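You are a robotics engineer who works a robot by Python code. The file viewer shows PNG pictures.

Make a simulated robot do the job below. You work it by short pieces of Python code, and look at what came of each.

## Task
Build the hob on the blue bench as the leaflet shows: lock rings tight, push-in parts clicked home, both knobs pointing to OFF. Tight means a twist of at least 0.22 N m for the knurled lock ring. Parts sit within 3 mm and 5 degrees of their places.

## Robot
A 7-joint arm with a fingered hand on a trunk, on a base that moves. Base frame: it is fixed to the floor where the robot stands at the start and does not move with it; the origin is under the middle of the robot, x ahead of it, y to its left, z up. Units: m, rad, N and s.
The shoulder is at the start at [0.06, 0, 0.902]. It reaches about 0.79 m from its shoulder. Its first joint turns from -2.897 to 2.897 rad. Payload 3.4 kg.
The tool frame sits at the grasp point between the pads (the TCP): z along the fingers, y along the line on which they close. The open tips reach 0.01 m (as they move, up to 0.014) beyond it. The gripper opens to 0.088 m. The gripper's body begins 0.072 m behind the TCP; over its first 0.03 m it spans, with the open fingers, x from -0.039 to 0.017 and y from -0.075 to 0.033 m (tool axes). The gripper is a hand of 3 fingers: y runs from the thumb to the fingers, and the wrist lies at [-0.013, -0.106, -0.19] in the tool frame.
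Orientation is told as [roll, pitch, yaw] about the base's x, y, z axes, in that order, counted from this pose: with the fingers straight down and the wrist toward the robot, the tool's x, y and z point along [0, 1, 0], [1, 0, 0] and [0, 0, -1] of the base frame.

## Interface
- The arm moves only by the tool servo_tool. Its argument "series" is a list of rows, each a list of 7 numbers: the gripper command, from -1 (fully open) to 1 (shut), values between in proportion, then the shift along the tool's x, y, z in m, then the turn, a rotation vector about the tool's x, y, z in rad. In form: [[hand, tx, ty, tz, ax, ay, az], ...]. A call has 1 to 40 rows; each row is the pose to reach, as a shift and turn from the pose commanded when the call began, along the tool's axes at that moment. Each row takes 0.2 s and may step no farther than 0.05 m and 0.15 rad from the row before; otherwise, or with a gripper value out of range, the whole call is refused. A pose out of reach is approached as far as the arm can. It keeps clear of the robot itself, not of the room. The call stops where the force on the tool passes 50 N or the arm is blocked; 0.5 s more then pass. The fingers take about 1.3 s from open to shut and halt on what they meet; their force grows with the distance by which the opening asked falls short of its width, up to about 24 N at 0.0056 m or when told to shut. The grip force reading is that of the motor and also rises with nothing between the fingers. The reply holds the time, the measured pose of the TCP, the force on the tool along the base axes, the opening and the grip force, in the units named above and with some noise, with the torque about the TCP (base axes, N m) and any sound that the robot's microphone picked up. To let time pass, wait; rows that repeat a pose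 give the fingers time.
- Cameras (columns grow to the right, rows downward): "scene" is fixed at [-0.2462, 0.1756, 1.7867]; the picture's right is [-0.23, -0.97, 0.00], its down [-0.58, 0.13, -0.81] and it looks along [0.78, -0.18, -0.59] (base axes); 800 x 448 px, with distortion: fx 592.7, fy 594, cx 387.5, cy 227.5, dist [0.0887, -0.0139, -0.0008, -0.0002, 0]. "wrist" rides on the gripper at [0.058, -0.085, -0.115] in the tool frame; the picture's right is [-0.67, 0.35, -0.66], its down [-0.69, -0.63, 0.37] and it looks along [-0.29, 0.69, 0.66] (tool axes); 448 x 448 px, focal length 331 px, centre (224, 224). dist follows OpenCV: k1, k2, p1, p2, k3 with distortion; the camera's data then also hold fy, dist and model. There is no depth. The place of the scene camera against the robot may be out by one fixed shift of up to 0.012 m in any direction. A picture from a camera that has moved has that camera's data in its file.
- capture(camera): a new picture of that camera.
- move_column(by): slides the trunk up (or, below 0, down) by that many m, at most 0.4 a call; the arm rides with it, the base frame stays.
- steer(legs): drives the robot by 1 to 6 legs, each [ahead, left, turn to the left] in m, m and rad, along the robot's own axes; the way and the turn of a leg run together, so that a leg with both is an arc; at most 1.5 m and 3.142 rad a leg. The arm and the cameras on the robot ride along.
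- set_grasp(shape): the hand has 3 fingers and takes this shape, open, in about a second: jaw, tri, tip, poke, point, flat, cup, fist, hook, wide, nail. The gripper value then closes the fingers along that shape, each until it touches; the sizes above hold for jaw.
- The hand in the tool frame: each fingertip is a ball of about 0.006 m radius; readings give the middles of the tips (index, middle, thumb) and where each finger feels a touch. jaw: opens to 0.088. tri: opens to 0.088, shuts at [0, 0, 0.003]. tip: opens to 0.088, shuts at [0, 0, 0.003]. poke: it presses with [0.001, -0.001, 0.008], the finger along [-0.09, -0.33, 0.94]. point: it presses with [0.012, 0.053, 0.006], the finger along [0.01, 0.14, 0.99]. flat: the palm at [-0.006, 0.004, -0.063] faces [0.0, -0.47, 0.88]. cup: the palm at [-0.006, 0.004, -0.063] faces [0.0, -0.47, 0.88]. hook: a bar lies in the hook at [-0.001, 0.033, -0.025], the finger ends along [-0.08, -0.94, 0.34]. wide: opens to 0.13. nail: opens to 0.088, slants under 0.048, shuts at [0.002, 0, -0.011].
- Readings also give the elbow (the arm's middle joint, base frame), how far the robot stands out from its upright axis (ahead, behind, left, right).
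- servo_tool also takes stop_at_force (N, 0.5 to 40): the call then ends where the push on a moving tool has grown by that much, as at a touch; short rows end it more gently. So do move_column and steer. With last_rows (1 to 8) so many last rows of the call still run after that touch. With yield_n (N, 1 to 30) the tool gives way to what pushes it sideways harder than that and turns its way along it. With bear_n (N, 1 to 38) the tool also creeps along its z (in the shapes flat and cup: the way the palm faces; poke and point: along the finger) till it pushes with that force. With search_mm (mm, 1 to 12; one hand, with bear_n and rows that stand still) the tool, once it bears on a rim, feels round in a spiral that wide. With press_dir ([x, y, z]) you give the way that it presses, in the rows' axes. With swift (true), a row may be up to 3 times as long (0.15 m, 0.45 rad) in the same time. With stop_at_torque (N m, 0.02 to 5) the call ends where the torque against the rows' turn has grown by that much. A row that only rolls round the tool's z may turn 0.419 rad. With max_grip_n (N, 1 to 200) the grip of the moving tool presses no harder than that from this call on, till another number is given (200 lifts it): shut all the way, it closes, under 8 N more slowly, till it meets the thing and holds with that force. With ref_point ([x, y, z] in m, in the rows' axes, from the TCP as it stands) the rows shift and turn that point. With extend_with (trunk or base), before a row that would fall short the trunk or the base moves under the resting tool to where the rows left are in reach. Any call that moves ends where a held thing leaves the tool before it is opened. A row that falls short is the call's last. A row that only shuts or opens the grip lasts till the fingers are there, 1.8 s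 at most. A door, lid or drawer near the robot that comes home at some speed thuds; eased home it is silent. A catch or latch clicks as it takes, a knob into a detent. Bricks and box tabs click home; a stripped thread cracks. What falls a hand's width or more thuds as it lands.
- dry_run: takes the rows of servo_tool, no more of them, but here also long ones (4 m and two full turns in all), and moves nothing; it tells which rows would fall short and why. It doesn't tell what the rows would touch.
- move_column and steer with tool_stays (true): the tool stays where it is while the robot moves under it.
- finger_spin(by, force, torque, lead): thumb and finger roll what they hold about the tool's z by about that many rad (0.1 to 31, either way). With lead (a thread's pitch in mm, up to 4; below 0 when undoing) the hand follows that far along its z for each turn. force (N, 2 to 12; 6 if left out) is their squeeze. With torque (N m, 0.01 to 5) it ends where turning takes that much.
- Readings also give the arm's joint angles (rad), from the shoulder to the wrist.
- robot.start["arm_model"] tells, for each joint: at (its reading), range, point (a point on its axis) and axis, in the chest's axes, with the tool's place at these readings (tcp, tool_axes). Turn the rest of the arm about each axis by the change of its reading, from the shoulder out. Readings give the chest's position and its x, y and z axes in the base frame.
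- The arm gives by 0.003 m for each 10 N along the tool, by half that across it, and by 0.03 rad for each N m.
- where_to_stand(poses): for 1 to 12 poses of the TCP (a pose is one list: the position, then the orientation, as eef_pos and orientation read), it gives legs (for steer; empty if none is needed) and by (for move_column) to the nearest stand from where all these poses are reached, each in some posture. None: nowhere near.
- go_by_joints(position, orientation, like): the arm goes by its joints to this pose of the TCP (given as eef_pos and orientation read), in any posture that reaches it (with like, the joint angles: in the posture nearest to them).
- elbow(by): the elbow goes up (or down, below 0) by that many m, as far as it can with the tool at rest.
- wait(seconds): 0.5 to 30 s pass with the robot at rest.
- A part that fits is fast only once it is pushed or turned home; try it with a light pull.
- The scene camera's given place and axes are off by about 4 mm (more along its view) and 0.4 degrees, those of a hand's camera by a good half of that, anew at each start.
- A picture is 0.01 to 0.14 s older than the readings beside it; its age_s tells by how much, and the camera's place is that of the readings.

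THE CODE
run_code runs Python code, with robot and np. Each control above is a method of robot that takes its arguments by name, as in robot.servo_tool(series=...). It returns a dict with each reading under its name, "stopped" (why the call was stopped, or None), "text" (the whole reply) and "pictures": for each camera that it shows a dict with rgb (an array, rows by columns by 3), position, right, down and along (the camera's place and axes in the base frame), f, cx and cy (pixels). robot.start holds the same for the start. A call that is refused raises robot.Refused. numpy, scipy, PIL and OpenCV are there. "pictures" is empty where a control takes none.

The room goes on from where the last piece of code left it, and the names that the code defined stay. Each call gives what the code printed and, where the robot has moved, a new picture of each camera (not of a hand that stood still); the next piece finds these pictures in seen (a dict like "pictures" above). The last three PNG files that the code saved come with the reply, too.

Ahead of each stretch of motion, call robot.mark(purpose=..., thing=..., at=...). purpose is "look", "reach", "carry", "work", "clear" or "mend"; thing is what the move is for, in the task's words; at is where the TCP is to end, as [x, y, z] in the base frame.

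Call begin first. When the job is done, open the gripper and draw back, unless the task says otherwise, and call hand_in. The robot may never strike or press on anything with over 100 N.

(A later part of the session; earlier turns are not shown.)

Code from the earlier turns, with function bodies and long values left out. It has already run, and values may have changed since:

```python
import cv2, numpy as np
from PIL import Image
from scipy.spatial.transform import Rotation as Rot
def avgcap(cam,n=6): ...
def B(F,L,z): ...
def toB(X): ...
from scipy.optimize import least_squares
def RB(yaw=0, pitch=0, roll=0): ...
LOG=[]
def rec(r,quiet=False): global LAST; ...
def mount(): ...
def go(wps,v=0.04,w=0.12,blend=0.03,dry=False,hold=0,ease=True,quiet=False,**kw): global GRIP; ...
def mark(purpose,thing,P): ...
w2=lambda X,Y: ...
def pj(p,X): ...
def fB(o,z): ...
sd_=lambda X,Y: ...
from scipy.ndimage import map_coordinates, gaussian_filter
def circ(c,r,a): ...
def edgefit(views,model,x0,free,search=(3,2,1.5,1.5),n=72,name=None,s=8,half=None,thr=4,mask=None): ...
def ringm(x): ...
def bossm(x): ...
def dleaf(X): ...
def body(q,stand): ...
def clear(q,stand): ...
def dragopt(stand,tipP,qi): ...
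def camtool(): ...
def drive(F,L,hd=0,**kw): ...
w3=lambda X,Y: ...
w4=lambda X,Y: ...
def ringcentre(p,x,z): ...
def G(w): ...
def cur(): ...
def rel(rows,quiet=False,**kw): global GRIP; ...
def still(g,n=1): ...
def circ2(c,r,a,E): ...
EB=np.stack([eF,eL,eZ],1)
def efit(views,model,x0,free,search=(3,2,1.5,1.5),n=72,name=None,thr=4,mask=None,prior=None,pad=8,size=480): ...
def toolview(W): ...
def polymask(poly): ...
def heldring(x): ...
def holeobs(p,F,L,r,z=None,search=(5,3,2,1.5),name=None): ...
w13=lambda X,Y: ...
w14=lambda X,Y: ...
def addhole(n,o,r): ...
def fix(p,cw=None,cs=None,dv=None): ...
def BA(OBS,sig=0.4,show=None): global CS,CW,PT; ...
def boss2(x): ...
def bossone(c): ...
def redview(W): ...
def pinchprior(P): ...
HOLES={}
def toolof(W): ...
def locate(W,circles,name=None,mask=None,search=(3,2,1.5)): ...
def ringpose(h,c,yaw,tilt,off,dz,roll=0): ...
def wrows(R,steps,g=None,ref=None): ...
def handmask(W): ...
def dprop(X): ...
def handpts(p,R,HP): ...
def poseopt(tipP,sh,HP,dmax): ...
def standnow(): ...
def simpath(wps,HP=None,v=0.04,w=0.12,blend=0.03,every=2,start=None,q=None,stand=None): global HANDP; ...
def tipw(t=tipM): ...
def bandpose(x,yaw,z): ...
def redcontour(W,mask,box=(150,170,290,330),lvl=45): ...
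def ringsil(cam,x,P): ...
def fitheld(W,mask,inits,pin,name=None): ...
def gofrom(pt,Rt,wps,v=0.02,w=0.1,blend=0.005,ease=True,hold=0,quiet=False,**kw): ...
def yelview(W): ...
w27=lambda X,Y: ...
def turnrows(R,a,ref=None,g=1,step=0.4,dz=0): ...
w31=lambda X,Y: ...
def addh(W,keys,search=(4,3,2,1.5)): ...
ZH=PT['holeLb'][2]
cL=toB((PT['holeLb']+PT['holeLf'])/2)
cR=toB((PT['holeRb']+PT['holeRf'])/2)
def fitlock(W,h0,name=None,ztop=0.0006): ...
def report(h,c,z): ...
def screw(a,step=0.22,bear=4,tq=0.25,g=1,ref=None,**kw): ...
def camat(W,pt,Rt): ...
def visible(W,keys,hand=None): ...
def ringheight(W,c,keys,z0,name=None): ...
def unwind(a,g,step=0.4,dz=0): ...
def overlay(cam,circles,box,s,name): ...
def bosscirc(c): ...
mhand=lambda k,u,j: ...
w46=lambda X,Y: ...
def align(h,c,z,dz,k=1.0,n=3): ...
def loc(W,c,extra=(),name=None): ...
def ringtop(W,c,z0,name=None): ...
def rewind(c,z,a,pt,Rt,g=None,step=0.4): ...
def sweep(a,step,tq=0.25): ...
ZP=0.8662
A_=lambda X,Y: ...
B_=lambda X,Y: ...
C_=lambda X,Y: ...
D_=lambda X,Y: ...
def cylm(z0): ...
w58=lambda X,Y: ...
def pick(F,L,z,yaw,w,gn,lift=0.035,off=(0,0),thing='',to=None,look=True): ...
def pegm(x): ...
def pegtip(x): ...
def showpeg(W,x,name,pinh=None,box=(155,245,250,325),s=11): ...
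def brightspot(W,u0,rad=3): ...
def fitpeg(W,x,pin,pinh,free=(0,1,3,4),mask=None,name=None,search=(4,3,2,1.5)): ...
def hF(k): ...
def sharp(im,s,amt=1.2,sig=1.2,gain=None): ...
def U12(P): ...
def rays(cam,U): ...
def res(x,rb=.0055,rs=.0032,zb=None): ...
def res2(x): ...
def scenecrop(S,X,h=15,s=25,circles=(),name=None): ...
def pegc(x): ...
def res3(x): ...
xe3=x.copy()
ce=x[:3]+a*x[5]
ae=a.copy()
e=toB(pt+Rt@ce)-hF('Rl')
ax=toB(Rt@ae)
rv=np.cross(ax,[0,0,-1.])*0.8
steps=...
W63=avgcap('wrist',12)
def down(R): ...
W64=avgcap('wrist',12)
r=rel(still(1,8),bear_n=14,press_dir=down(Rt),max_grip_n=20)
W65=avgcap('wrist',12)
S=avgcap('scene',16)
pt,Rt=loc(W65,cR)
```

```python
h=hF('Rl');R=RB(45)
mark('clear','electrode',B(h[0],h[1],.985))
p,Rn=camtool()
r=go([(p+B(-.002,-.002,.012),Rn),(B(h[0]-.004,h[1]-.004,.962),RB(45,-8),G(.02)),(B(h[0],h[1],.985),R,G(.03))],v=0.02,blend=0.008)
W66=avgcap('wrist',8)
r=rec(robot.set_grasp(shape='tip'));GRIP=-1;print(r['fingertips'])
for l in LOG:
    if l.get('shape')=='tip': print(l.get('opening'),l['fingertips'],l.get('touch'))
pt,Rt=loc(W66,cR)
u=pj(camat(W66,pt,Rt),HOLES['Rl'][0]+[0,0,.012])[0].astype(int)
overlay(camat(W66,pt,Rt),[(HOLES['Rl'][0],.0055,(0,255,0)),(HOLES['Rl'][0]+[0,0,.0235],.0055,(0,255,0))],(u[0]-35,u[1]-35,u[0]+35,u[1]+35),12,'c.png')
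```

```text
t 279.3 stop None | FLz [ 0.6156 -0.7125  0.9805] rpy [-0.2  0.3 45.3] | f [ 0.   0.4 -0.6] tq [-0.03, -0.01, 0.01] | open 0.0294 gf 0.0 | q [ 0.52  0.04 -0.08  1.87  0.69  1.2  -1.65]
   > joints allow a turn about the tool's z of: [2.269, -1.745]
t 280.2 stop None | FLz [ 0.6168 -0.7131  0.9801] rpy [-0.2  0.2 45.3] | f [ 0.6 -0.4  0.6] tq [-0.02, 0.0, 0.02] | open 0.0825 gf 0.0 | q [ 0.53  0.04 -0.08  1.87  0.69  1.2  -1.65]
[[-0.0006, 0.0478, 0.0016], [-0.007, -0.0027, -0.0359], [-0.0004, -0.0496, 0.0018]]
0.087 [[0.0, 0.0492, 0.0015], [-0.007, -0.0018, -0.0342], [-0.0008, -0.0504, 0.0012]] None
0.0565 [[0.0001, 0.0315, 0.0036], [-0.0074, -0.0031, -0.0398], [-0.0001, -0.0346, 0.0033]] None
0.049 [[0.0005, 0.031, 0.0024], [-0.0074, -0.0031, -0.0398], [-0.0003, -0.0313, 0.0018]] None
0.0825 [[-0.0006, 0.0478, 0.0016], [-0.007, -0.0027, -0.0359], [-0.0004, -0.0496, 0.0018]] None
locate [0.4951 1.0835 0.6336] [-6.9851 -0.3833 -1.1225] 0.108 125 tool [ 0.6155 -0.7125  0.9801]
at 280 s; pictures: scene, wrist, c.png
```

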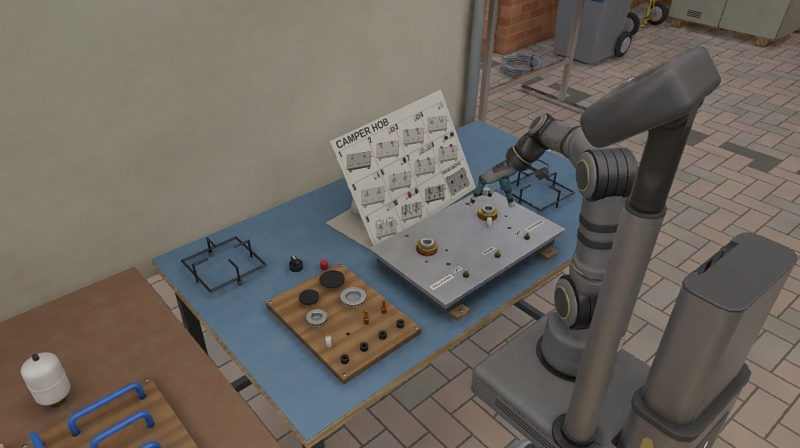

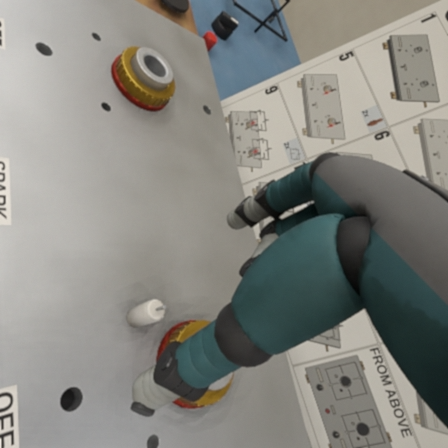

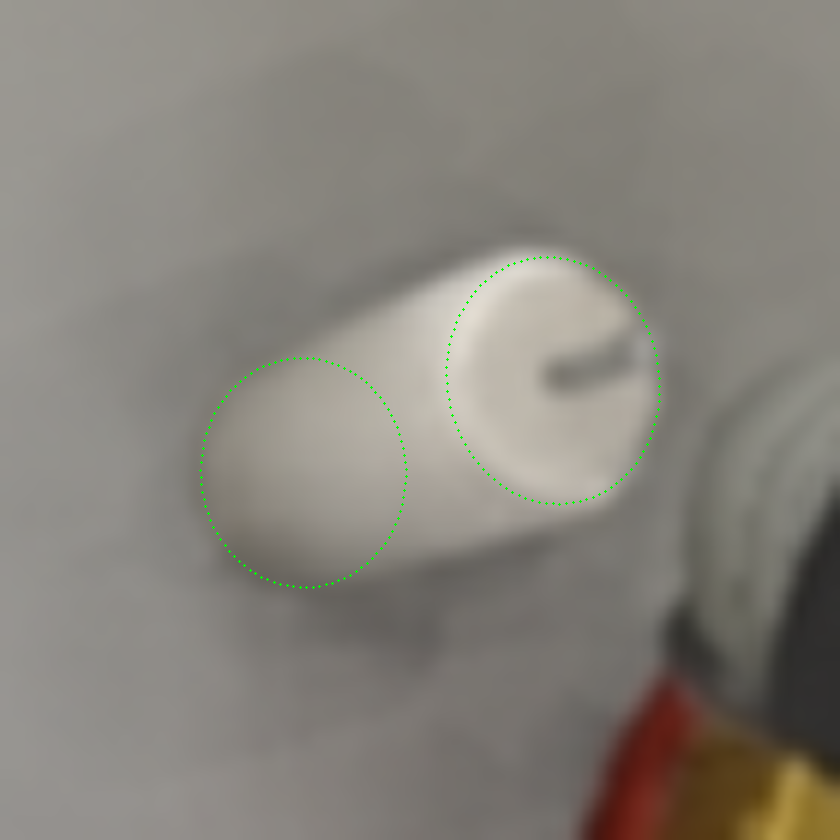

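```python
Pg=HOLES['Rl'][0]+[0,0,.019]
mark('work','electrode',Pg)
r=go([(Pg+[0,0,.045],R,G(.04)),(Pg+[0,0,.022],R,G(.028)),(Pg,R)],v=0.014,blend=0.004,hold=1)
W67=avgcap('wrist',4);pt,Rt=loc(W67,cR);print(r['fingertips'])
e=toB(pt-Pg);print('off',e*1000)
```

```text
t 282.0 stop None | FLz [ 0.6156 -0.7143  0.929 ] rpy [ 0.3  0.3 44.8] | f [-0.1 -0.5  0.2] tq [0.0, 0.0, 0.02] | open 0.025 gf 0.1 | q [ 0.53  0.1  -0.09  1.97  0.74  1.09 -1.76]
   > joints allow a turn about the tool's z of: [1.047, -2.269]
locate [ 0.5308  0.3779 -0.6944] [-3.9005  0.2275 -0.1739] 0.215 100 tool [ 0.6161 -0.7142  0.9297]
[[0.0, 0.019, 0.004], [-0.0064, -0.0032, -0.0388], [0.0002, -0.0206, 0.0028]]
off [-0.5496  1.3511  0.4213]
at 282 s; pictures: scene, wrist
```

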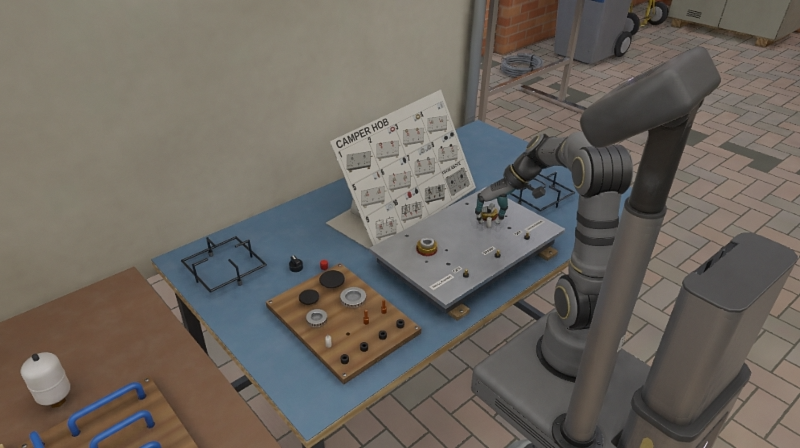

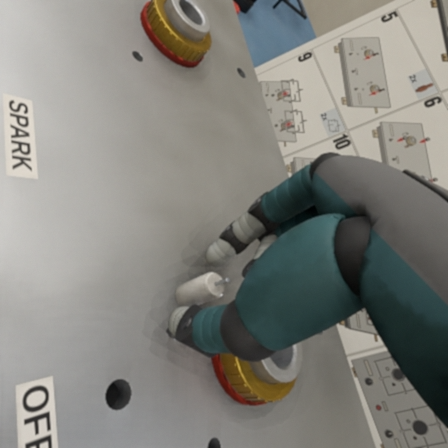

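```python
c=Rt.T@(Pg-pt);c[1]+=0.0005;c[2]=0
r=rel([[G(.018),*c,0,0,0],[1,*c,0,0,0],[1,*c,0,0,0],[1,*c,0,0,0]],max_grip_n=8);print(r['fingertips'])
Wa=avgcap('wrist',4)
r=rel([[1,0,0,-d,0,0,0] for d in (.0005,.001,.0015,.0015,.0015,.0015)]);print(r['fingertips'])
Wb=avgcap('wrist',4)
Image.fromarray(np.hstack([sharp(W['rgb'][245:325,160:250],8,gain=(0,200)) for W in (Wa,Wb)])).save('c.png')
```

```text
t 283.8 stop None | FLz [ 0.6174 -0.715   0.9285] rpy [ 0.3  0.3 44.8] | f [0.3 0.4 0.1] tq [0.03, 0.0, -0.02] | open 0.0081 gf 8.2 | q [ 0.53  0.11 -0.09  1.96  0.74  1.09 -1.76]
   > mean force: [0.46, -0.23, 0.02]
   > touch: [[0.0009, 0.0051, 0.0022], -, [-0.0006, -0.0062, 0.0021]]
   > joints allow a turn about the tool's z of: [1.047, -2.269]
[[0.0017, 0.0079, 0.0029], [-0.0067, -0.003, -0.0435], [-0.0002, -0.0115, 0.0018]]
t 285.1 stop None | FLz [ 0.6179 -0.7156  0.9311] rpy [ 0.3  0.3 44.8] | f [-0.3 -0.3  0.5] tq [-0.03, -0.03, 0.0] | open 0.0081 gf 8.0 | q [ 0.53  0.11 -0.09  1.96  0.74  1.09 -1.76]
   > mean force: [-0.02, -0.12, -0.05]
   > touch: [[0.0017, 0.0043, 0.004], -, [0.0, -0.0067, 0.002]]
   > joints allow a turn about the tool's z of: [1.047, -2.269]
   > heard: pop
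[[0.0009, 0.0075, 0.0032], [-0.0072, -0.003, -0.049], [-0.0002, -0.0115, 0.0018]]
at 285 s; pictures: scene, wrist, c.png
```

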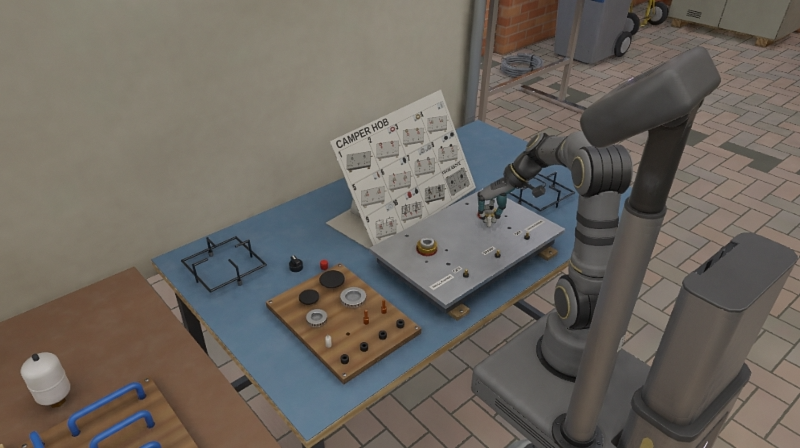

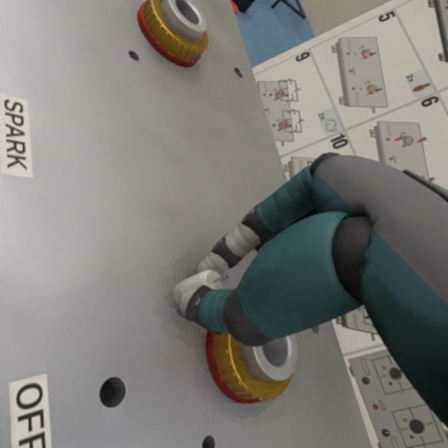

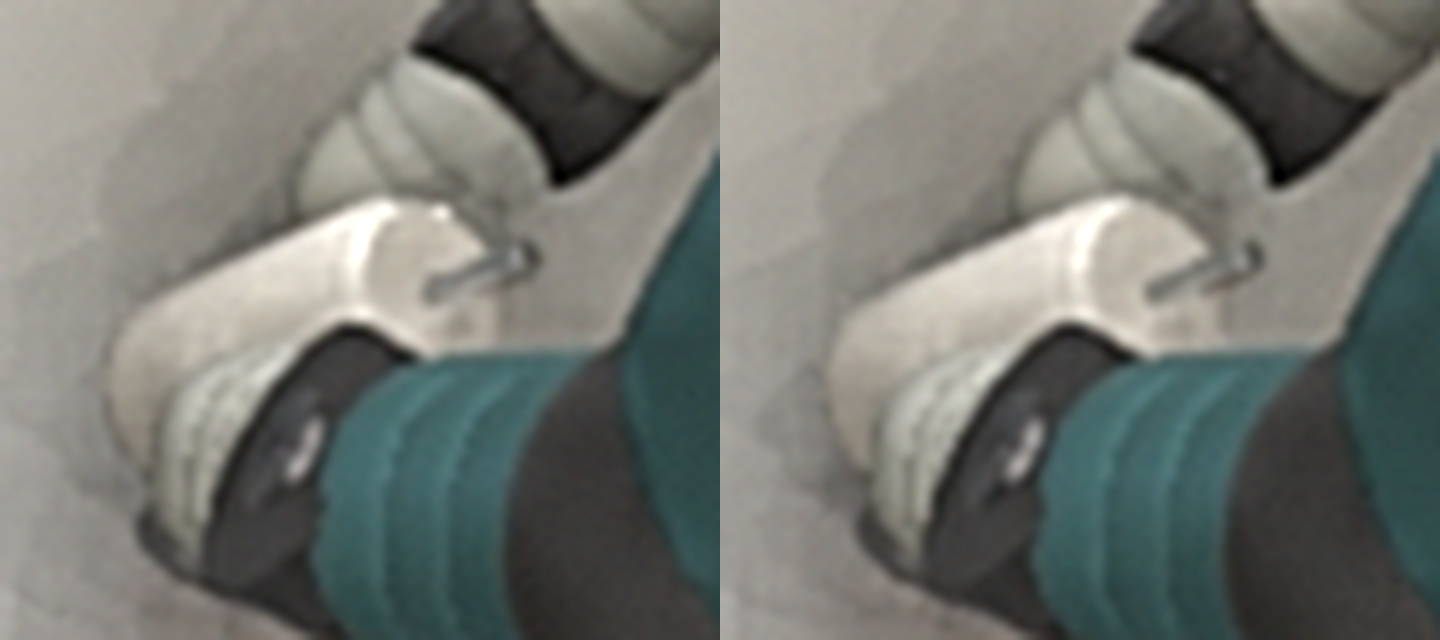

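```python
mark('work','electrode',Pg)
r=rel([[1,0,0,-d,0,0,0] for d in (.002,.006,.009,.009)],max_grip_n=12);print(r['fingertips'])
Wa=avgcap('wrist',8);pt,Rt=loc(Wa,cR)
xp=fitpeg(Wa,np.array([0,-.0015,.0185,0,0,.0075,.0032,.0057,.0235]),brightspot(Wa,(225,277.5)),.032,name='d.png',mask=polymask([(183,290),(203,284),(260,284),(260,330),(178,330),(178,305)]))
print('tip',(toB(pt+Rt@pegtip(xp))-hF('Rl'))*1000)
```

```text
t 286.1 stop None | FLz [ 0.6172 -0.7163  0.9415] rpy [ 0.3  0.3 44.8] | f [-0.6 -0.3 -0.4] tq [0.0, -0.01, 0.02] | open 0.0062 gf 11.9 | q [ 0.53  0.09 -0.09  1.94  0.73  1.11 -1.74]
   > touch: [[0.001, 0.006, 0.0036], -, [0.0009, -0.0058, 0.002]]
   > joints allow a turn about the tool's z of: [3.84, -2.269]
[[0.0019, 0.0081, 0.0037], [-0.0074, -0.0023, -0.0492], [-0.0004, -0.0099, 0.0012]]
locate [ 0.3972  0.1667 -0.6463] [-4.0155  0.2662 -1.9464] 0.193 109 tool [ 0.617  -0.7153  0.9404]
peg [ 1.5192 -1.8811 18.5   ] tilt [14.5  7.4] stem 7.5 tip [ 2.4769 -3.7532 25.6992] 0.049 72
tip [-4.2247 -0.5855  4.4761]
at 286 s; pictures: scene, wrist, d.png
```

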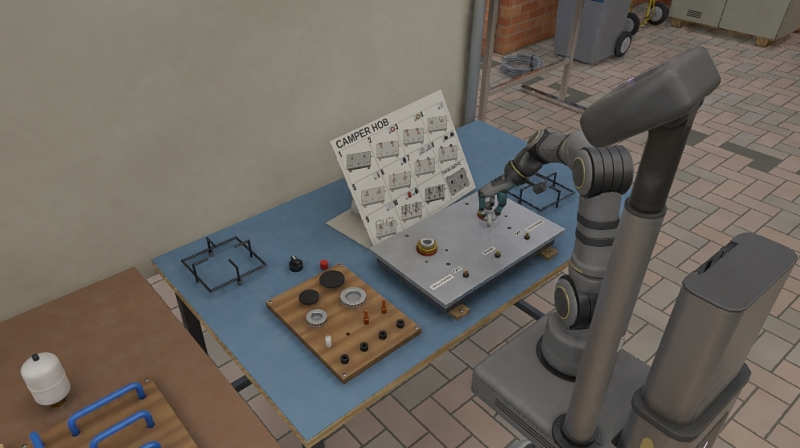

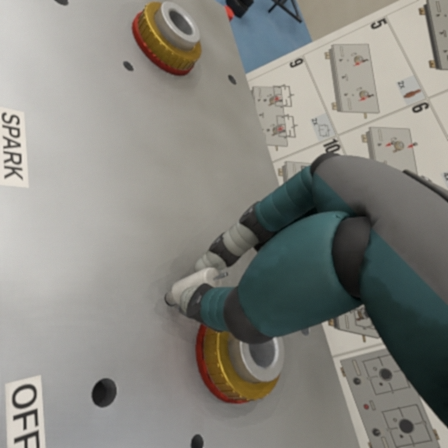

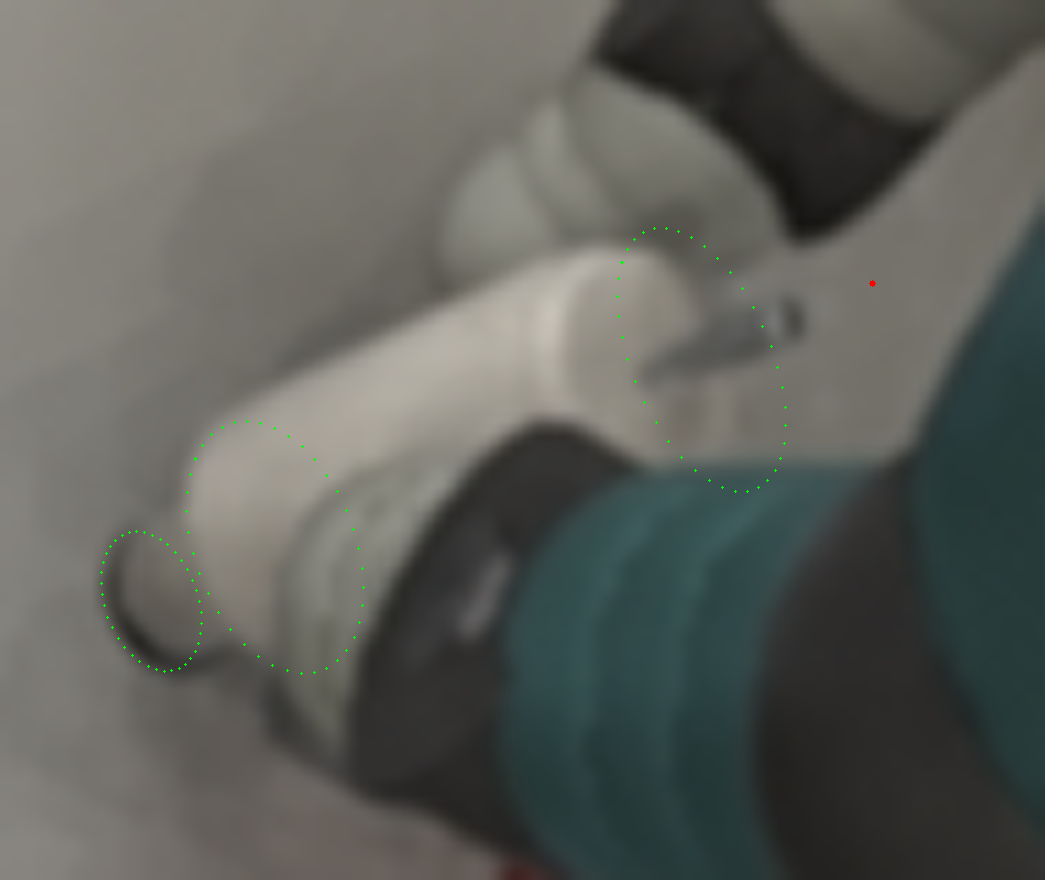

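```python
r=rel(still(1,10),bear_n=10,press_dir=down(Rt));print(r['fingertips'])
Wb=avgcap('wrist',8);pt,Rt=loc(Wb,cR)
Image.fromarray(np.hstack([sharp(W['rgb'][245:325,160:250],8,gain=(0,200)) for W in (Wa,Wb)])).save('c.png')
```

```text
t 288.2 stop None | FLz [ 0.6191 -0.7143  0.9258] rpy [ 0.2  0.  45.1] | f [-1.1  0.9  9.7] tq [0.04, 0.04, 0.02] | open 0.0064 gf 11.8 | q [ 0.53  0.11 -0.09  1.97  0.75  1.08 -1.78]
   > mean force: [-0.5, 0.29, 4.89]
   > touch: [[0.0001, 0.0045, 0.0031], -, [0.0008, -0.0055, 0.0027]]
   > joints allow a turn about the tool's z of: [1.047, -2.443]
   > heard: snap
[[0.0009, 0.0084, 0.0023], [-0.0074, -0.0018, -0.0511], [0.0018, -0.0097, 0.0018]]
locate [ 0.9509  1.2479 -0.4575] [-3.858  -0.209  -2.5722] 0.211 102 tool [ 0.6171 -0.7149  0.9264]
at 288 s; pictures: scene, wrist, c.png
```

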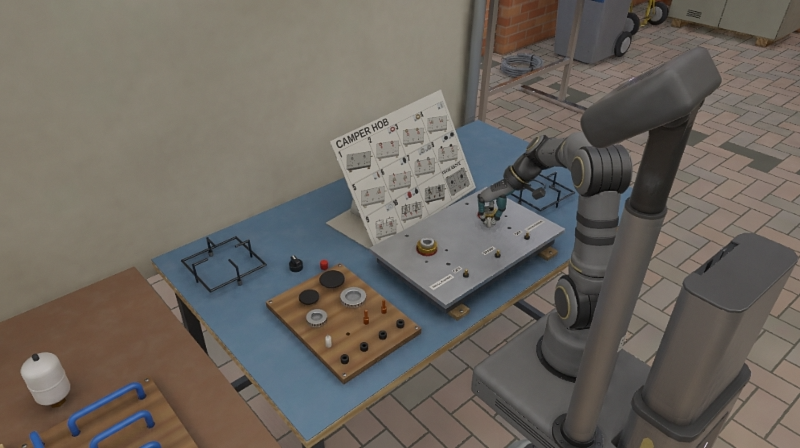

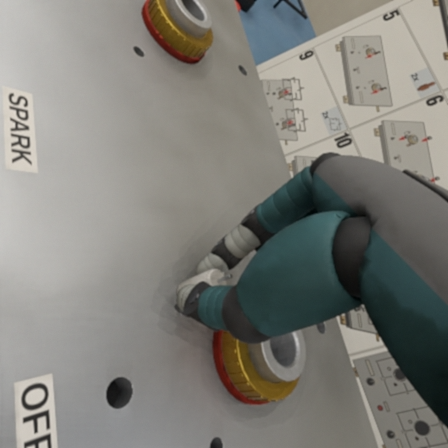

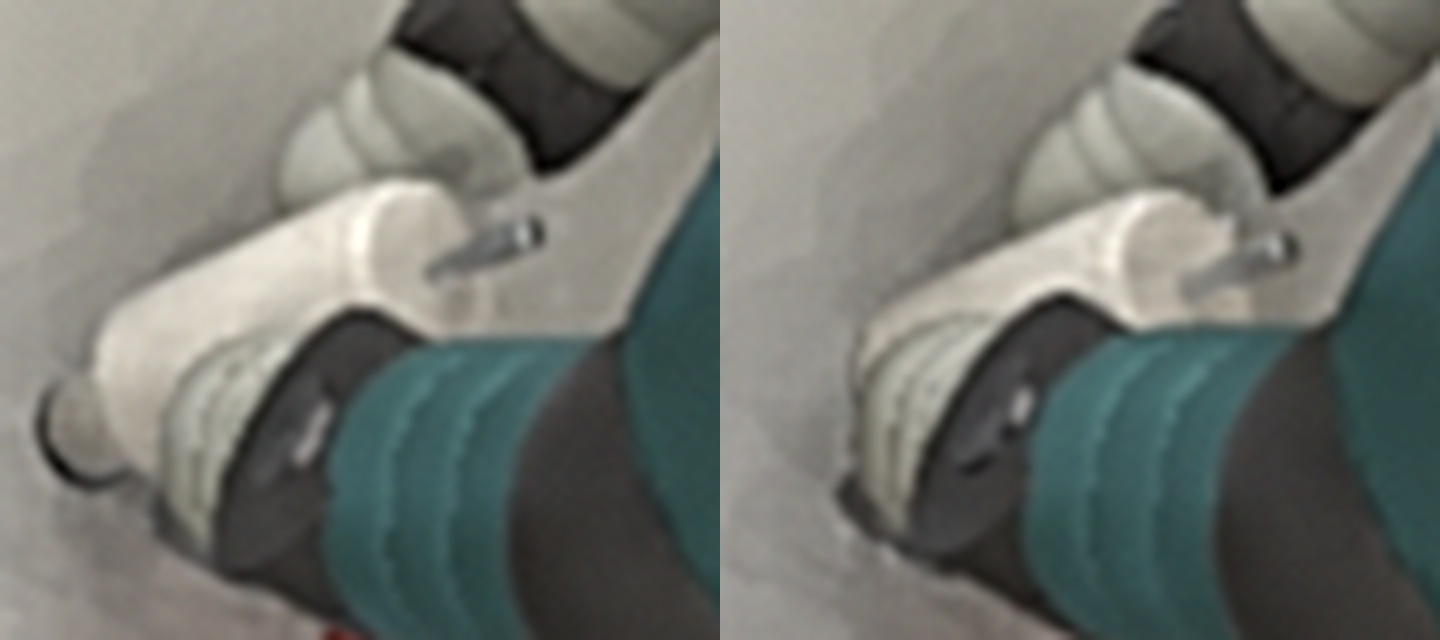

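```python
r=rel([[1,0,0,-d,0,0,0] for d in (.0015,.0028,.0028,.0028,.0028)])
for i in range(4):
    if r['mean force'][2]<-1.2 or 'heard' in r: break
    r=rel([[1,0,0,-d,0,0,0] for d in (.0005,.0005,.0005,.0005)])
```

```text
t 289.3 stop None | FLz [ 0.6178 -0.7146  0.9274] rpy [ 0.2  0.  45.1] | f [-0.6  1.   4. ] tq [0.03, -0.02, -0.02] | open 0.0065 gf 12.6 | q [ 0.53  0.11 -0.09  1.96  0.75  1.08 -1.77]
   > mean force: [-1.15, -0.27, 3.14]
   > touch: [[-0.0003, 0.0053, 0.0031], -, [0.0007, -0.0065, 0.0021]]
   > joints allow a turn about the tool's z of: [1.047, -2.269]
t 290.7 stop None | FLz [ 0.6179 -0.7145  0.9277] rpy [ 0.2  0.  45.1] | f [-0.2  1.   1.7] tq [0.04, 0.0, -0.02] | open 0.0063 gf 6.5 | q [ 0.53  0.11 -0.09  1.96  0.74  1.08 -1.77]
   > mean force: [-1.1, 0.54, 1.21]
   > touch: [[0.0011, 0.0045, 0.0026], -, [0.0004, -0.0057, 0.0034]]
   > joints allow a turn about the tool's z of: [1.047, -2.269]
t 292.1 stop None | FLz [ 0.6177 -0.7146  0.9277] rpy [ 0.2  0.1 45.1] | f [-1.4  1.7  0.2] tq [-0.01, 0.0, -0.02] | open 0.0057 gf 8.4 | q [ 0.53  0.11 -0.09  1.96  0.74  1.08 -1.77]
   > mean force: [-2.01, 0.59, 1.01]
   > touch: [[0.0013, 0.0048, 0.0043], -, [0.0, -0.0058, 0.0026]]
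   > joints allow a turn about the tool's z of: [1.047, -2.269]
t 293.0 stop None | FLz [ 0.6178 -0.7143  0.9275] rpy [ 0.2  0.1 45.1] | f [-1.  2.  2.] tq [0.01, -0.01, 0.0] | open 0.0063 gf 11.9 | q [ 0.53  0.11 -0.09  1.97  0.74  1.08 -1.77]
   > mean force: [-2.24, 1.0, 0.48]
   > touch: [[0.0014, 0.0042, 0.0032], -, [-0.0001, -0.0075, 0.0028]]
   > joints allow a turn about the tool's z of: [1.047, -2.269]
t 293.9 stop None | FLz [ 0.6178 -0.7143  0.9277] rpy [ 0.2  0.1 45.1] | f [-2.1  1.4 -0.1] tq [0.02, 0.02, -0.01] | open 0.0063 gf 11.7 | q [ 0.53  0.11 -0.09  1.97  0.74  1.08 -1.77]
   > mean force: [-2.04, 0.81, -1.05]
   > touch: [[0.0007, 0.0044, 0.0031], -, [0.0, -0.0069, 0.0038]]
   > joints allow a turn about the tool's z of: [1.047, -2.269]
at 294 s; pictures: scene, wrist
```

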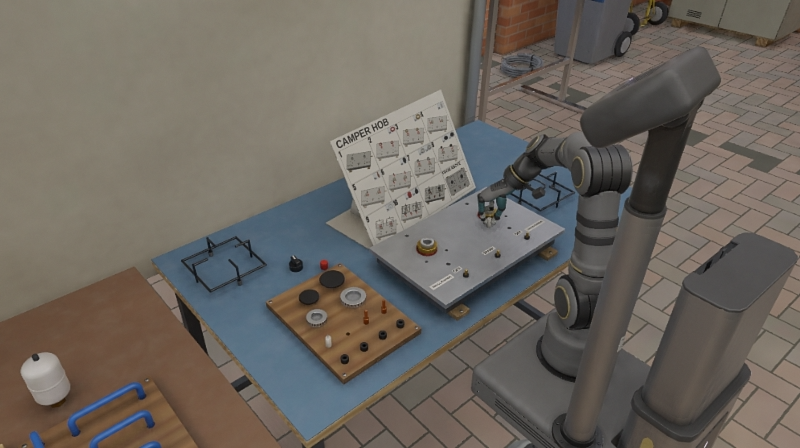

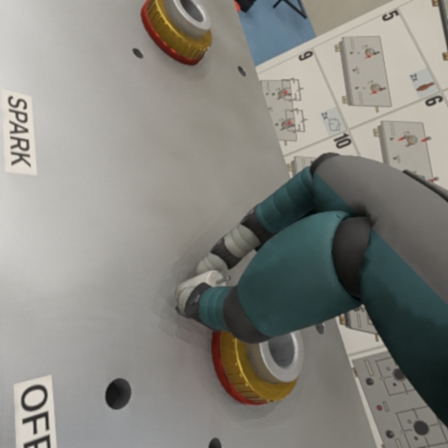

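```python
r=rel([[1,0,0,-d,0,0,0] for d in (.0005,.001,.0015,.0015,.0015,.0015)])
```

```text
t 295.2 stop None | FLz [ 0.6181 -0.7141  0.9262] rpy [ 0.2  0.1 45.1] | f [-0.8  1.  -3.6] tq [0.0, -0.01, -0.04] | open 0.0063 gf 11.9 | q [ 0.53  0.11 -0.09  1.97  0.74  1.08 -1.77]
   > mean force: [-1.82, 0.59, -2.38]
   > touch: [[0.0014, 0.0047, 0.0027], -, [0.0005, -0.0068, 0.0035]]
   > joints allow a turn about the tool's z of: [1.047, -2.269]
at 295 s; pictures: scene, wrist
```

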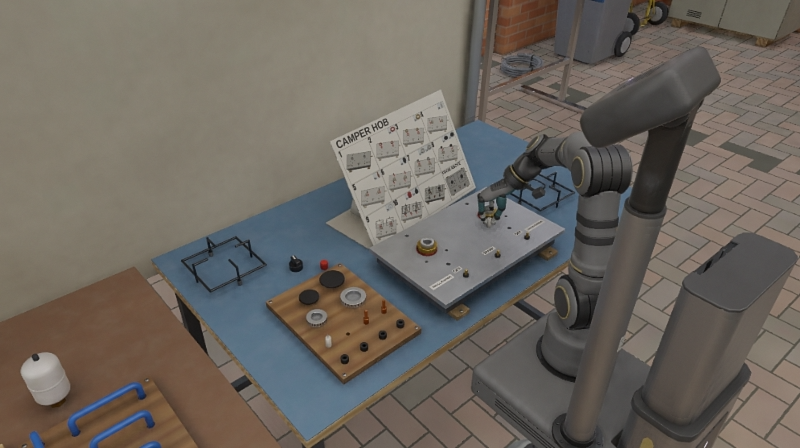

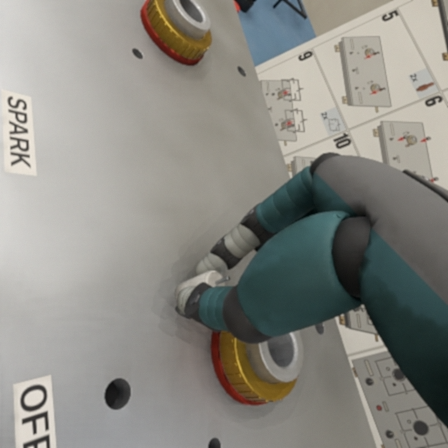

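```python
r=rel([[1,0,0,-d,0,0,0] for d in (.0006,.0012,.0012,.0012,.0012)])
```

```text
t 296.3 stop None | FLz [ 0.6185 -0.7142  0.9266] rpy [ 0.2  0.1 45.1] | f [-3.3  2.8 -4.6] tq [0.02, 0.02, 0.01] | open 0.0063 gf 11.8 | q [ 0.53  0.11 -0.09  1.96  0.74  1.09 -1.77]
   > mean force: [-4.01, 0.86, -5.3]
   > touch: [[0.0006, 0.0049, 0.0031], -, [0.0006, -0.0068, 0.0031]]
   > joints allow a turn about the tool's z of: [1.047, -2.269]
at 296 s; pictures: scene, wrist
```

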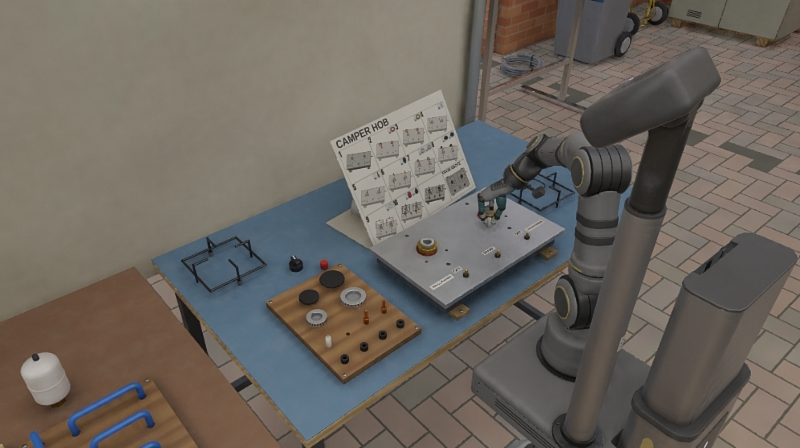

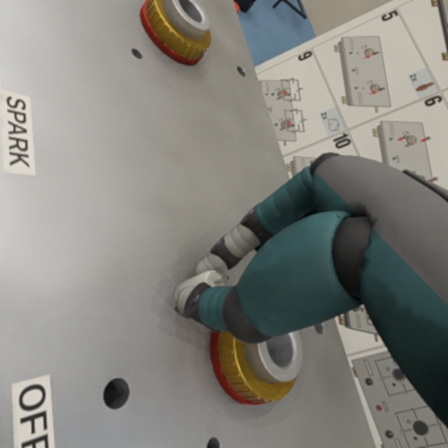

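```python
def rsamples(spec):
    S_=[]
    for s in spec:
        if s[0]=='L':   # ('L',z0,z1,r[,n])
            n=s[4] if len(s)>4 else max(3,int(abs(s[2]-s[1])/.001))
            for z in np.linspace(s[1],s[2],n):
                for sg in(-1,1): S_.append((z,s[3],0,sg))
        else:           # ('A',z,r,side)
            n=max(12,min(60,int(2*np.pi*s[2]/.001)))
            for t in np.linspace(-np.pi,np.pi,n,endpoint=False):
                if s[3]=='all' or (s[3]=='near' and abs(t)<1.35) or (s[3]=='far' and abs(t)>1.65): S_.append((s[1],s[2],1,t))
    return np.array(S_)
def rpts(cam,x,S_,up,d=0):
    a=Rot.from_rotvec([x[3],x[4],0]).apply(up);b=np.array(x[:3]);v=np.array(cam['position'])-b;v-=a*(v@a);D=np.linalg.norm(v);e1=v/D;e2=np.cross(a,e1)
    z,r_,m,t=S_.T;r_=r_+(x[5] if len(x)>5 else 0)
    th=np.where(m==0,t*np.arccos(np.minimum(1,r_/D)),t+d*.01);z=z+np.where(m==0,d*1e-4,0)
    return pj(cam,b+z[:,None]*a+r_[:,None]*(np.cos(th)[:,None]*e1+np.sin(th)[:,None]*e2))
def revfit(cam,spec,x0,free,up=(0,0,1.),mask=None,search=(4,3,2,1.5),prior=None,name=None,thr=4,size=600):
    cam=fix(cam);x=np.array(x0,float);free=list(free);S_=rsamples(spec);up=np.array(up,float);im=gaussian_filter(cam['rgb'].astype(float),(.5,.5,0))
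    for sr in search:
        U=rpts(cam,x,S_,up);T=rpts(cam,x,S_,up,1)-U;T/=np.linalg.norm(T,axis=1)[:,None]+1e-12;N=np.c_[-T[:,1],T[:,0]];ss=np.arange(-sr,sr+.01,.1);I=[];Q=[]
        for i in range(len(U)):
            if not(2<U[i,0]<im.shape[1]-3 and 2<U[i,1]<im.shape[0]-3) or (mask and mask(0,U[i],0)): continue
            q=U[i]+ss[:,None]*N[i]
            g=np.sqrt(sum((map_coordinates(im[...,c],(q+.7*N[i])[:,::-1].T,order=1)-map_coordinates(im[...,c],(q-.7*N[i])[:,::-1].T,order=1))**2 for c in range(3)))
            g=gaussian_filter(g,3,mode='nearest');b=np.argmax(g)
            if 0<b<len(ss)-1 and g[b]>thr: I.append(i);Q.append(q[b])
        I=np.array(I);Q=np.array(Q)
        def f(y):
            xx=x.copy();xx[free]=y;res=((rpts(cam,xx,S_[I],up)-Q)*N[I]).sum(1)
            return np.r_[res,prior(xx)] if prior else res
        sol=least_squares(f,x[free],loss='cauchy',f_scale=.5,x_scale='jac');x[free]=sol.x
    U=rpts(cam,x,S_,up);cc=(U.min(0)+U.max(0))/2;h=int((U.max(0)-U.min(0)).max()/2+10);s=size/(2*h+1);x0_,y0_=int(cc[0])-h,int(cc[1])-h
    t=cv2.resize(cv2.copyMakeBorder(cam['rgb'],300,300,300,300,0)[y0_+300:y0_+301+2*h,x0_+300:x0_+301+2*h],(size,size),interpolation=cv2.INTER_CUBIC)
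    t=np.clip(t*1.3,0,255).astype(np.uint8)
    for i,u in enumerate(U): cv2.circle(t,(int((u[0]-x0_+.5)*s),int((u[1]-y0_+.5)*s)),1+(i in I),(0,255,0) if i in I else (255,0,0),-1)
    global TILE;TILE=t
    if name: Image.fromarray(t).save(name)
    return x,round(float(np.median(np.abs(sol.fun))),2),len(I)
ELEC=[('L',.001,.0225,.0057),('A',0,.0057,'near'),('A',.0232,.0055,'far')]
x,e,n=revfit(camat(W66,*loc(W66,cR)),ELEC,np.r_[HOLES['Rl'][0],0,0,0],(0,1,5),name='d.png');print(toB(x[:3])-hF('Rl'),x[5],e,n)
R=RB(45);p,_=camtool();Pe=B(.5895,-.1965,ZP+.019)
mark('clear','electrode',p+[0,0,.05])
r=rel([[G(.026),0,0,.001,0,0,0]]*2)
mark('reach','electrode',Pe)
r=go([(p+[0,0,.035],R),(B(.61,-.68,.985),R),(B(.595,-.30,.985),R),(Pe+[0,0,.06],R),(Pe+[0,0,.025],R),(Pe,R)],v=0.04,blend=0.02,hold=1)
W68=avgcap('wrist',4);pt,Rt=toolof(W68)
x,e,n=revfit(W68,ELEC,np.r_[B(.5895,-.1965,ZP),0,0,0],(0,1),name='c.png');print(toB(x[:3]),e,n,'in tool',Rt.T@(x[:3]-pt)*1000,r['fingertips'])
```

```text
locate [0.4951 1.0835 0.6336] [-6.9851 -0.3833 -1.1225] 0.108 125 tool [ 0.6155 -0.7125  0.9801]
[-0.0003 -0.      0.    ] 0.00018653992577468383 0.21 66
t 298.8 stop None | FLz [ 0.6174 -0.7152  0.9292] rpy [ 0.2  0.1 45.1] | f [ 0.9 -0.9  0.1] tq [-0.03, -0.01, 0.01] | open 0.0237 gf 0.1 | q [ 0.53  0.11 -0.09  1.96  0.74  1.09 -1.77]
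   > joints allow a turn about the tool's z of: [1.047, -2.269]
t 303.5 stop None | FLz [ 0.5893 -0.1961  0.8865] rpy [-0.3 -0.3 44.8] | f [-0.3  0.6  0.1] tq [0.0, 0.04, -0.01] | open 0.0236 gf 0.0 | q [-0.38  0.43  0.61  1.77 -0.74  0.44  0.66]
   > joints allow a turn about the tool's z of: [1.92, -1.92]
[ 0.5898 -0.1948  0.8662] 0.3 65 in tool [ 0.597   0.2411 20.3814] [[-0.0013, 0.0187, 0.0036], [-0.0073, -0.0029, -0.0399], [-0.0002, -0.0202, 0.003]]
at 304 s; pictures: scene, wrist, d.png, c.png
```

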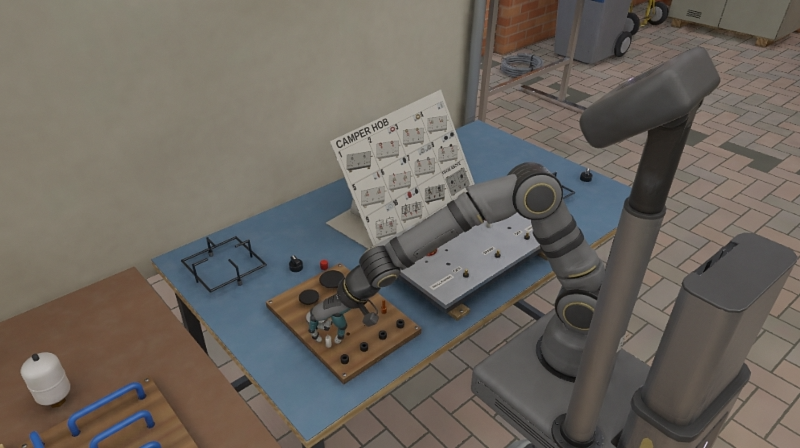

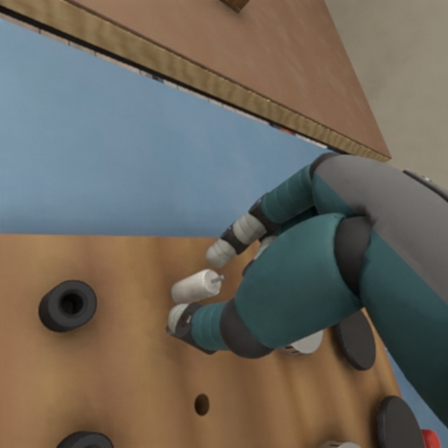

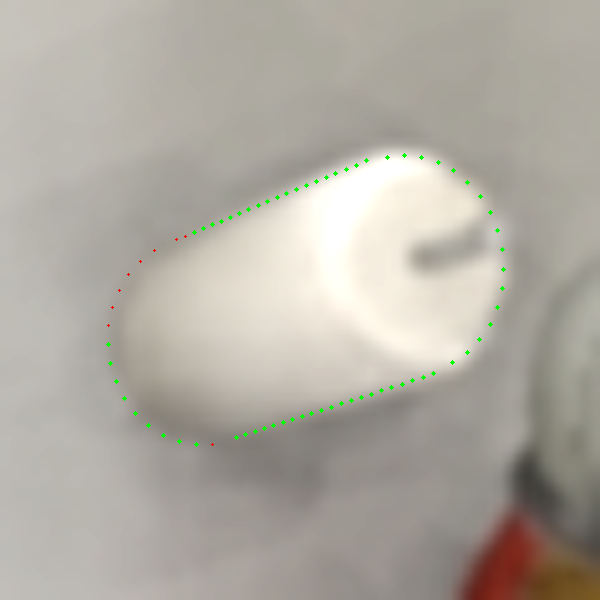

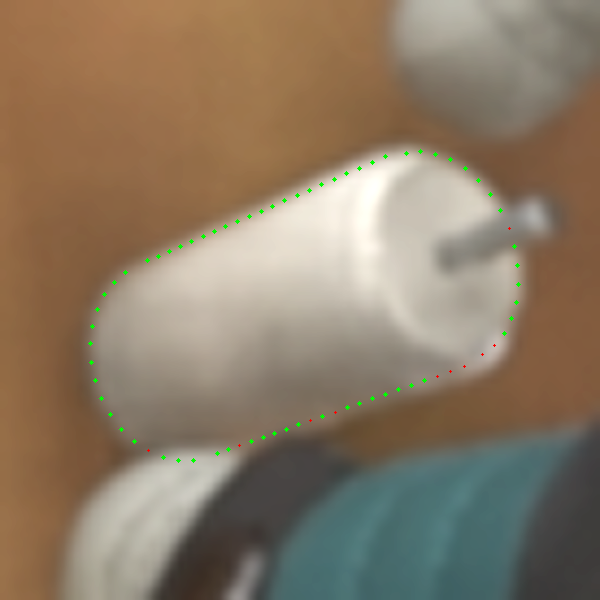

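```python
ELEC=[('L',.001,.0225,.006),('A',0,.0059,'near'),('A',.0233,.0057,'far')]
def pinch(c,w,gn=8):
    c=[float(v) for v in c]
    r=rel([[G(w),*c,0,0,0]]+[[1,*c,0,0,0]]*3,max_grip_n=gn);print(r['fingertips']);return r
r=pinch([0.0002,0.001,0.001],.019)
Wg=avgcap('wrist',4);pg,Rg=toolof(Wg);print('base z in tool',(Rg.T@(x[:3]-pg))*1000)
zb=(Rg.T@(x[:3]-pg))[2]
h=hF('Ll');P=B(h[0],h[1],ZH+0.005+.0105+zb)-R[:,1]*(-.001)
mark('carry','electrode',P)
r=rel([[1,0,0,-d,0,0,0] for d in (.002,.007,.016)],quiet=True);print(r['force'],r['fingertips'],r['stopped'])
p,_=camtool()
r=go([(p+[0,0,.03],R),(B(.60,-.28,.97),R),(B(h[0],h[1]+.03,.97),R),(P+[0,0,.012],R),(P,R)],v=0.035,blend=0.02,hold=1);print(r['fingertips'])
W69=avgcap('wrist',8);pt,Rt=loc(W69,cL)
Image.fromarray(sharp(W69['rgb'][245:325,150:240],12,gain=(0,200))).save('c.png')
```

```text
t 305.3 stop None | FLz [ 0.5902 -0.1944  0.8847] rpy [-0.2 -0.4 45. ] | f [-0.   0.4  0.1] tq [0.0, -0.01, -0.01] | open 0.0074 gf 8.1 | q [-0.39  0.44  0.61  1.76 -0.74  0.44  0.66]
   > mean force: [0.04, -0.29, -0.26]
   > touch: [[0.0004, 0.005, 0.0034], -, [-0.001, -0.0061, 0.0032]]
   > joints allow a turn about the tool's z of: [1.92, -1.92]
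[[0.0008, 0.0092, 0.0031], [-0.0074, -0.0031, -0.045], [-0.0012, -0.0102, 0.0018]]
base z in tool [ 0.6074 -0.9705 19.7312]
[0.2, 0.1, 0.2] [[0.0008, 0.0092, 0.0031], [-0.0071, -0.0019, -0.049], [0.0001, -0.0095, 0.0024]] None
t 310.0 stop None | FLz [ 0.6181 -0.4991  0.9464] rpy [ 0.1  0.2 44.9] | f [0.5 0.1 0.1] tq [0.0, 0.0, -0.01] | open 0.0069 gf 7.8 | q [ 0.46 -0.17  0.47  2.18  0.77  0.77 -1.24]
   > touch: [[-0.0001, 0.0062, 0.0032], -, [-0.0003, -0.0062, 0.0027]]
   > joints allow a turn about the tool's z of: [0.698, -2.793]
[[0.0008, 0.0092, 0.0031], [-0.0071, -0.0019, -0.049], [0.0014, -0.0099, 0.0026]]
locate [-0.2277 -0.0762 -0.2078] [-4.5848  7.2278 -0.9822] 0.153 84 tool [ 0.6194 -0.5001  0.9466]
at 310 s; pictures: scene, wrist, c.png
```

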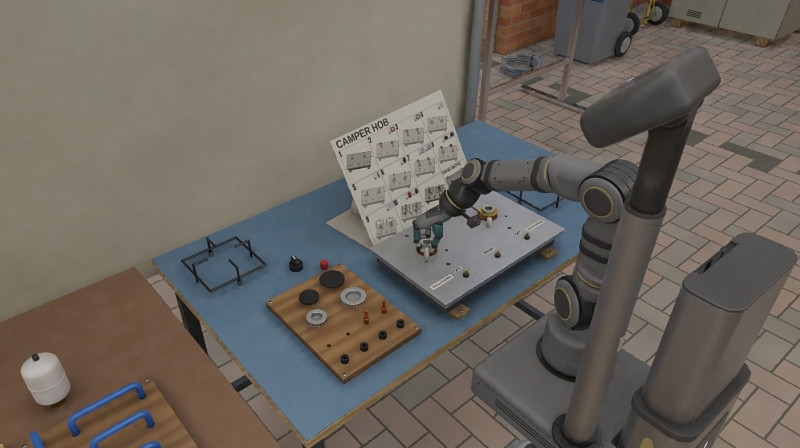

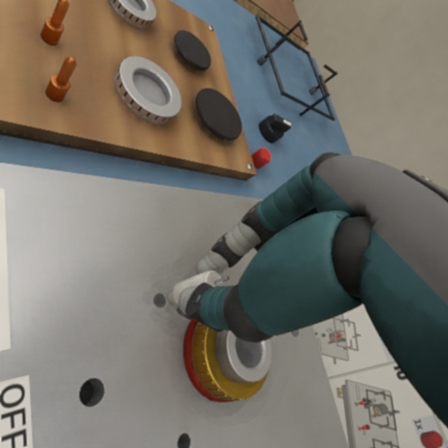

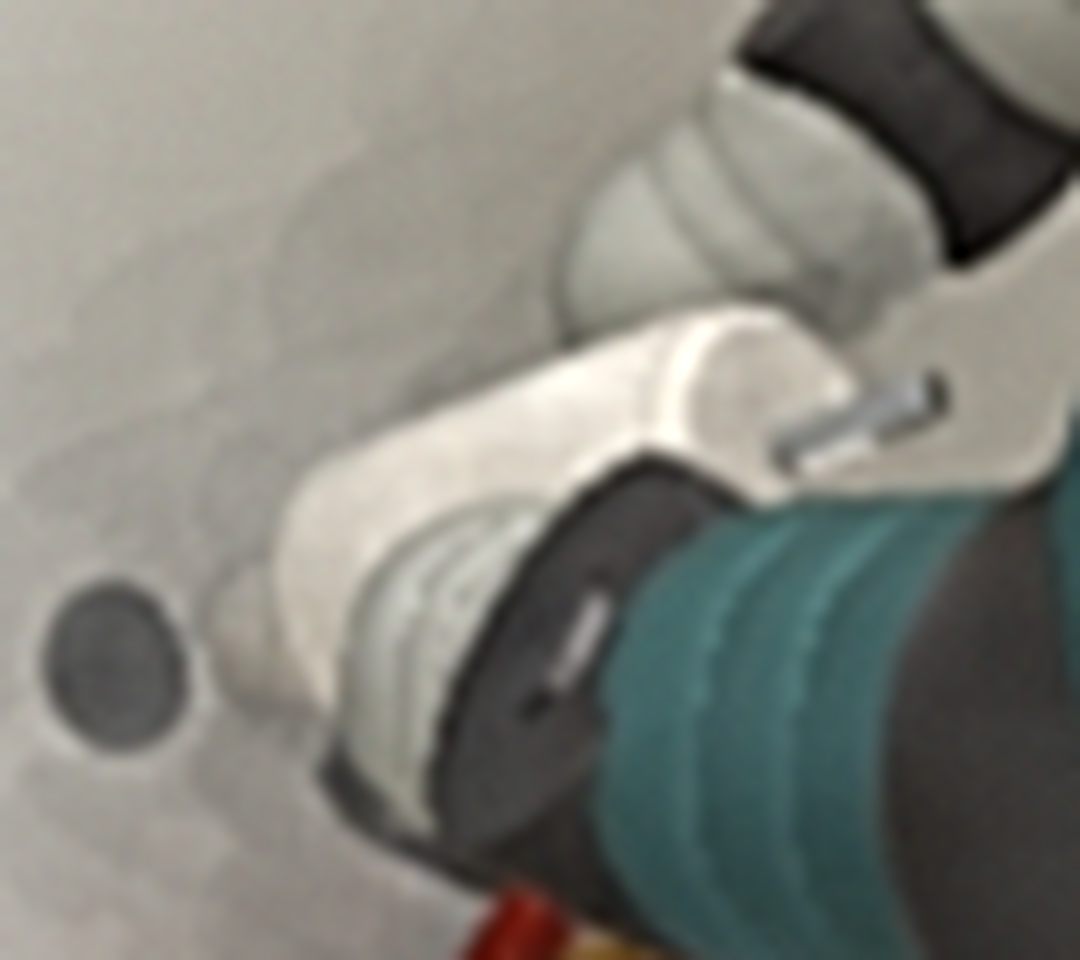

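```python
tm=polymask([(176,297),(182,288),(191,285),(196,284),(204,281),(214,285),(260,285),(260,330),(174,330),(174,305)])
def heldfit(W,spec,x0,free=(0,1,3,4),mask=tm,name='d.png',ax=True,search=(3,2,1.5),tiltsd=.1):
    def pr(x):
        a=Rot.from_rotvec([x[3],x[4],0]).apply([0,0,1.]);c=x[:3]-a*(x[2]-.003)/a[2]
        return np.r_[x[3]/tiltsd,x[4]/tiltsd,((c[0]-.0004)/.001,(c[1]+.0006)/.001) if ax else ()]
    x,e,n=revfit(toolview(W),spec,x0,free,up=(0,0,-1.),mask=mask,name=name,prior=pr,search=search)
    print('held',(x[:3]*1000).round(2),'tilt',np.degrees(x[3:5]).round(1),e,n);return x
def aim(x,depth,target,dz,k=1.0):
    """rows that stand the held part upright with its point 'depth' under its base dz over target"""
    a=Rot.from_rotvec([x[3],x[4],0]).apply([0,0,1.]);ref=Rt@(x[:3]+a*depth);e=toB(pt+ref-target);ax=toB(Rt@a);rv=np.cross(ax,[0,0,-1.])*k
    print('point off',(e*1000).round(2),'lean',np.degrees(rv).round(1))
    return wrows(Rt,[(-e[0]*.6,-e[1]*.6,(dz-e[2])*.3,rv*.6),(-e[0],-e[1],(dz-e[2])*.7,rv),(-e[0],-e[1],dz-e[2],rv)],ref=ref)
xh=heldfit(W69,ELEC,[.0005,-.001,zb,0,0,0])
rows=aim(xh,.0095,HOLES['Ll'][0],0.001)
```

```text
held [-0.22  0.11 19.73] tilt [-0.1  0.8] 0.09 42
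point off [ 2.81 -0.65  7.16] lean [-0.6 -0.3 -0. ]
at 310 s; pictures: d.png
```

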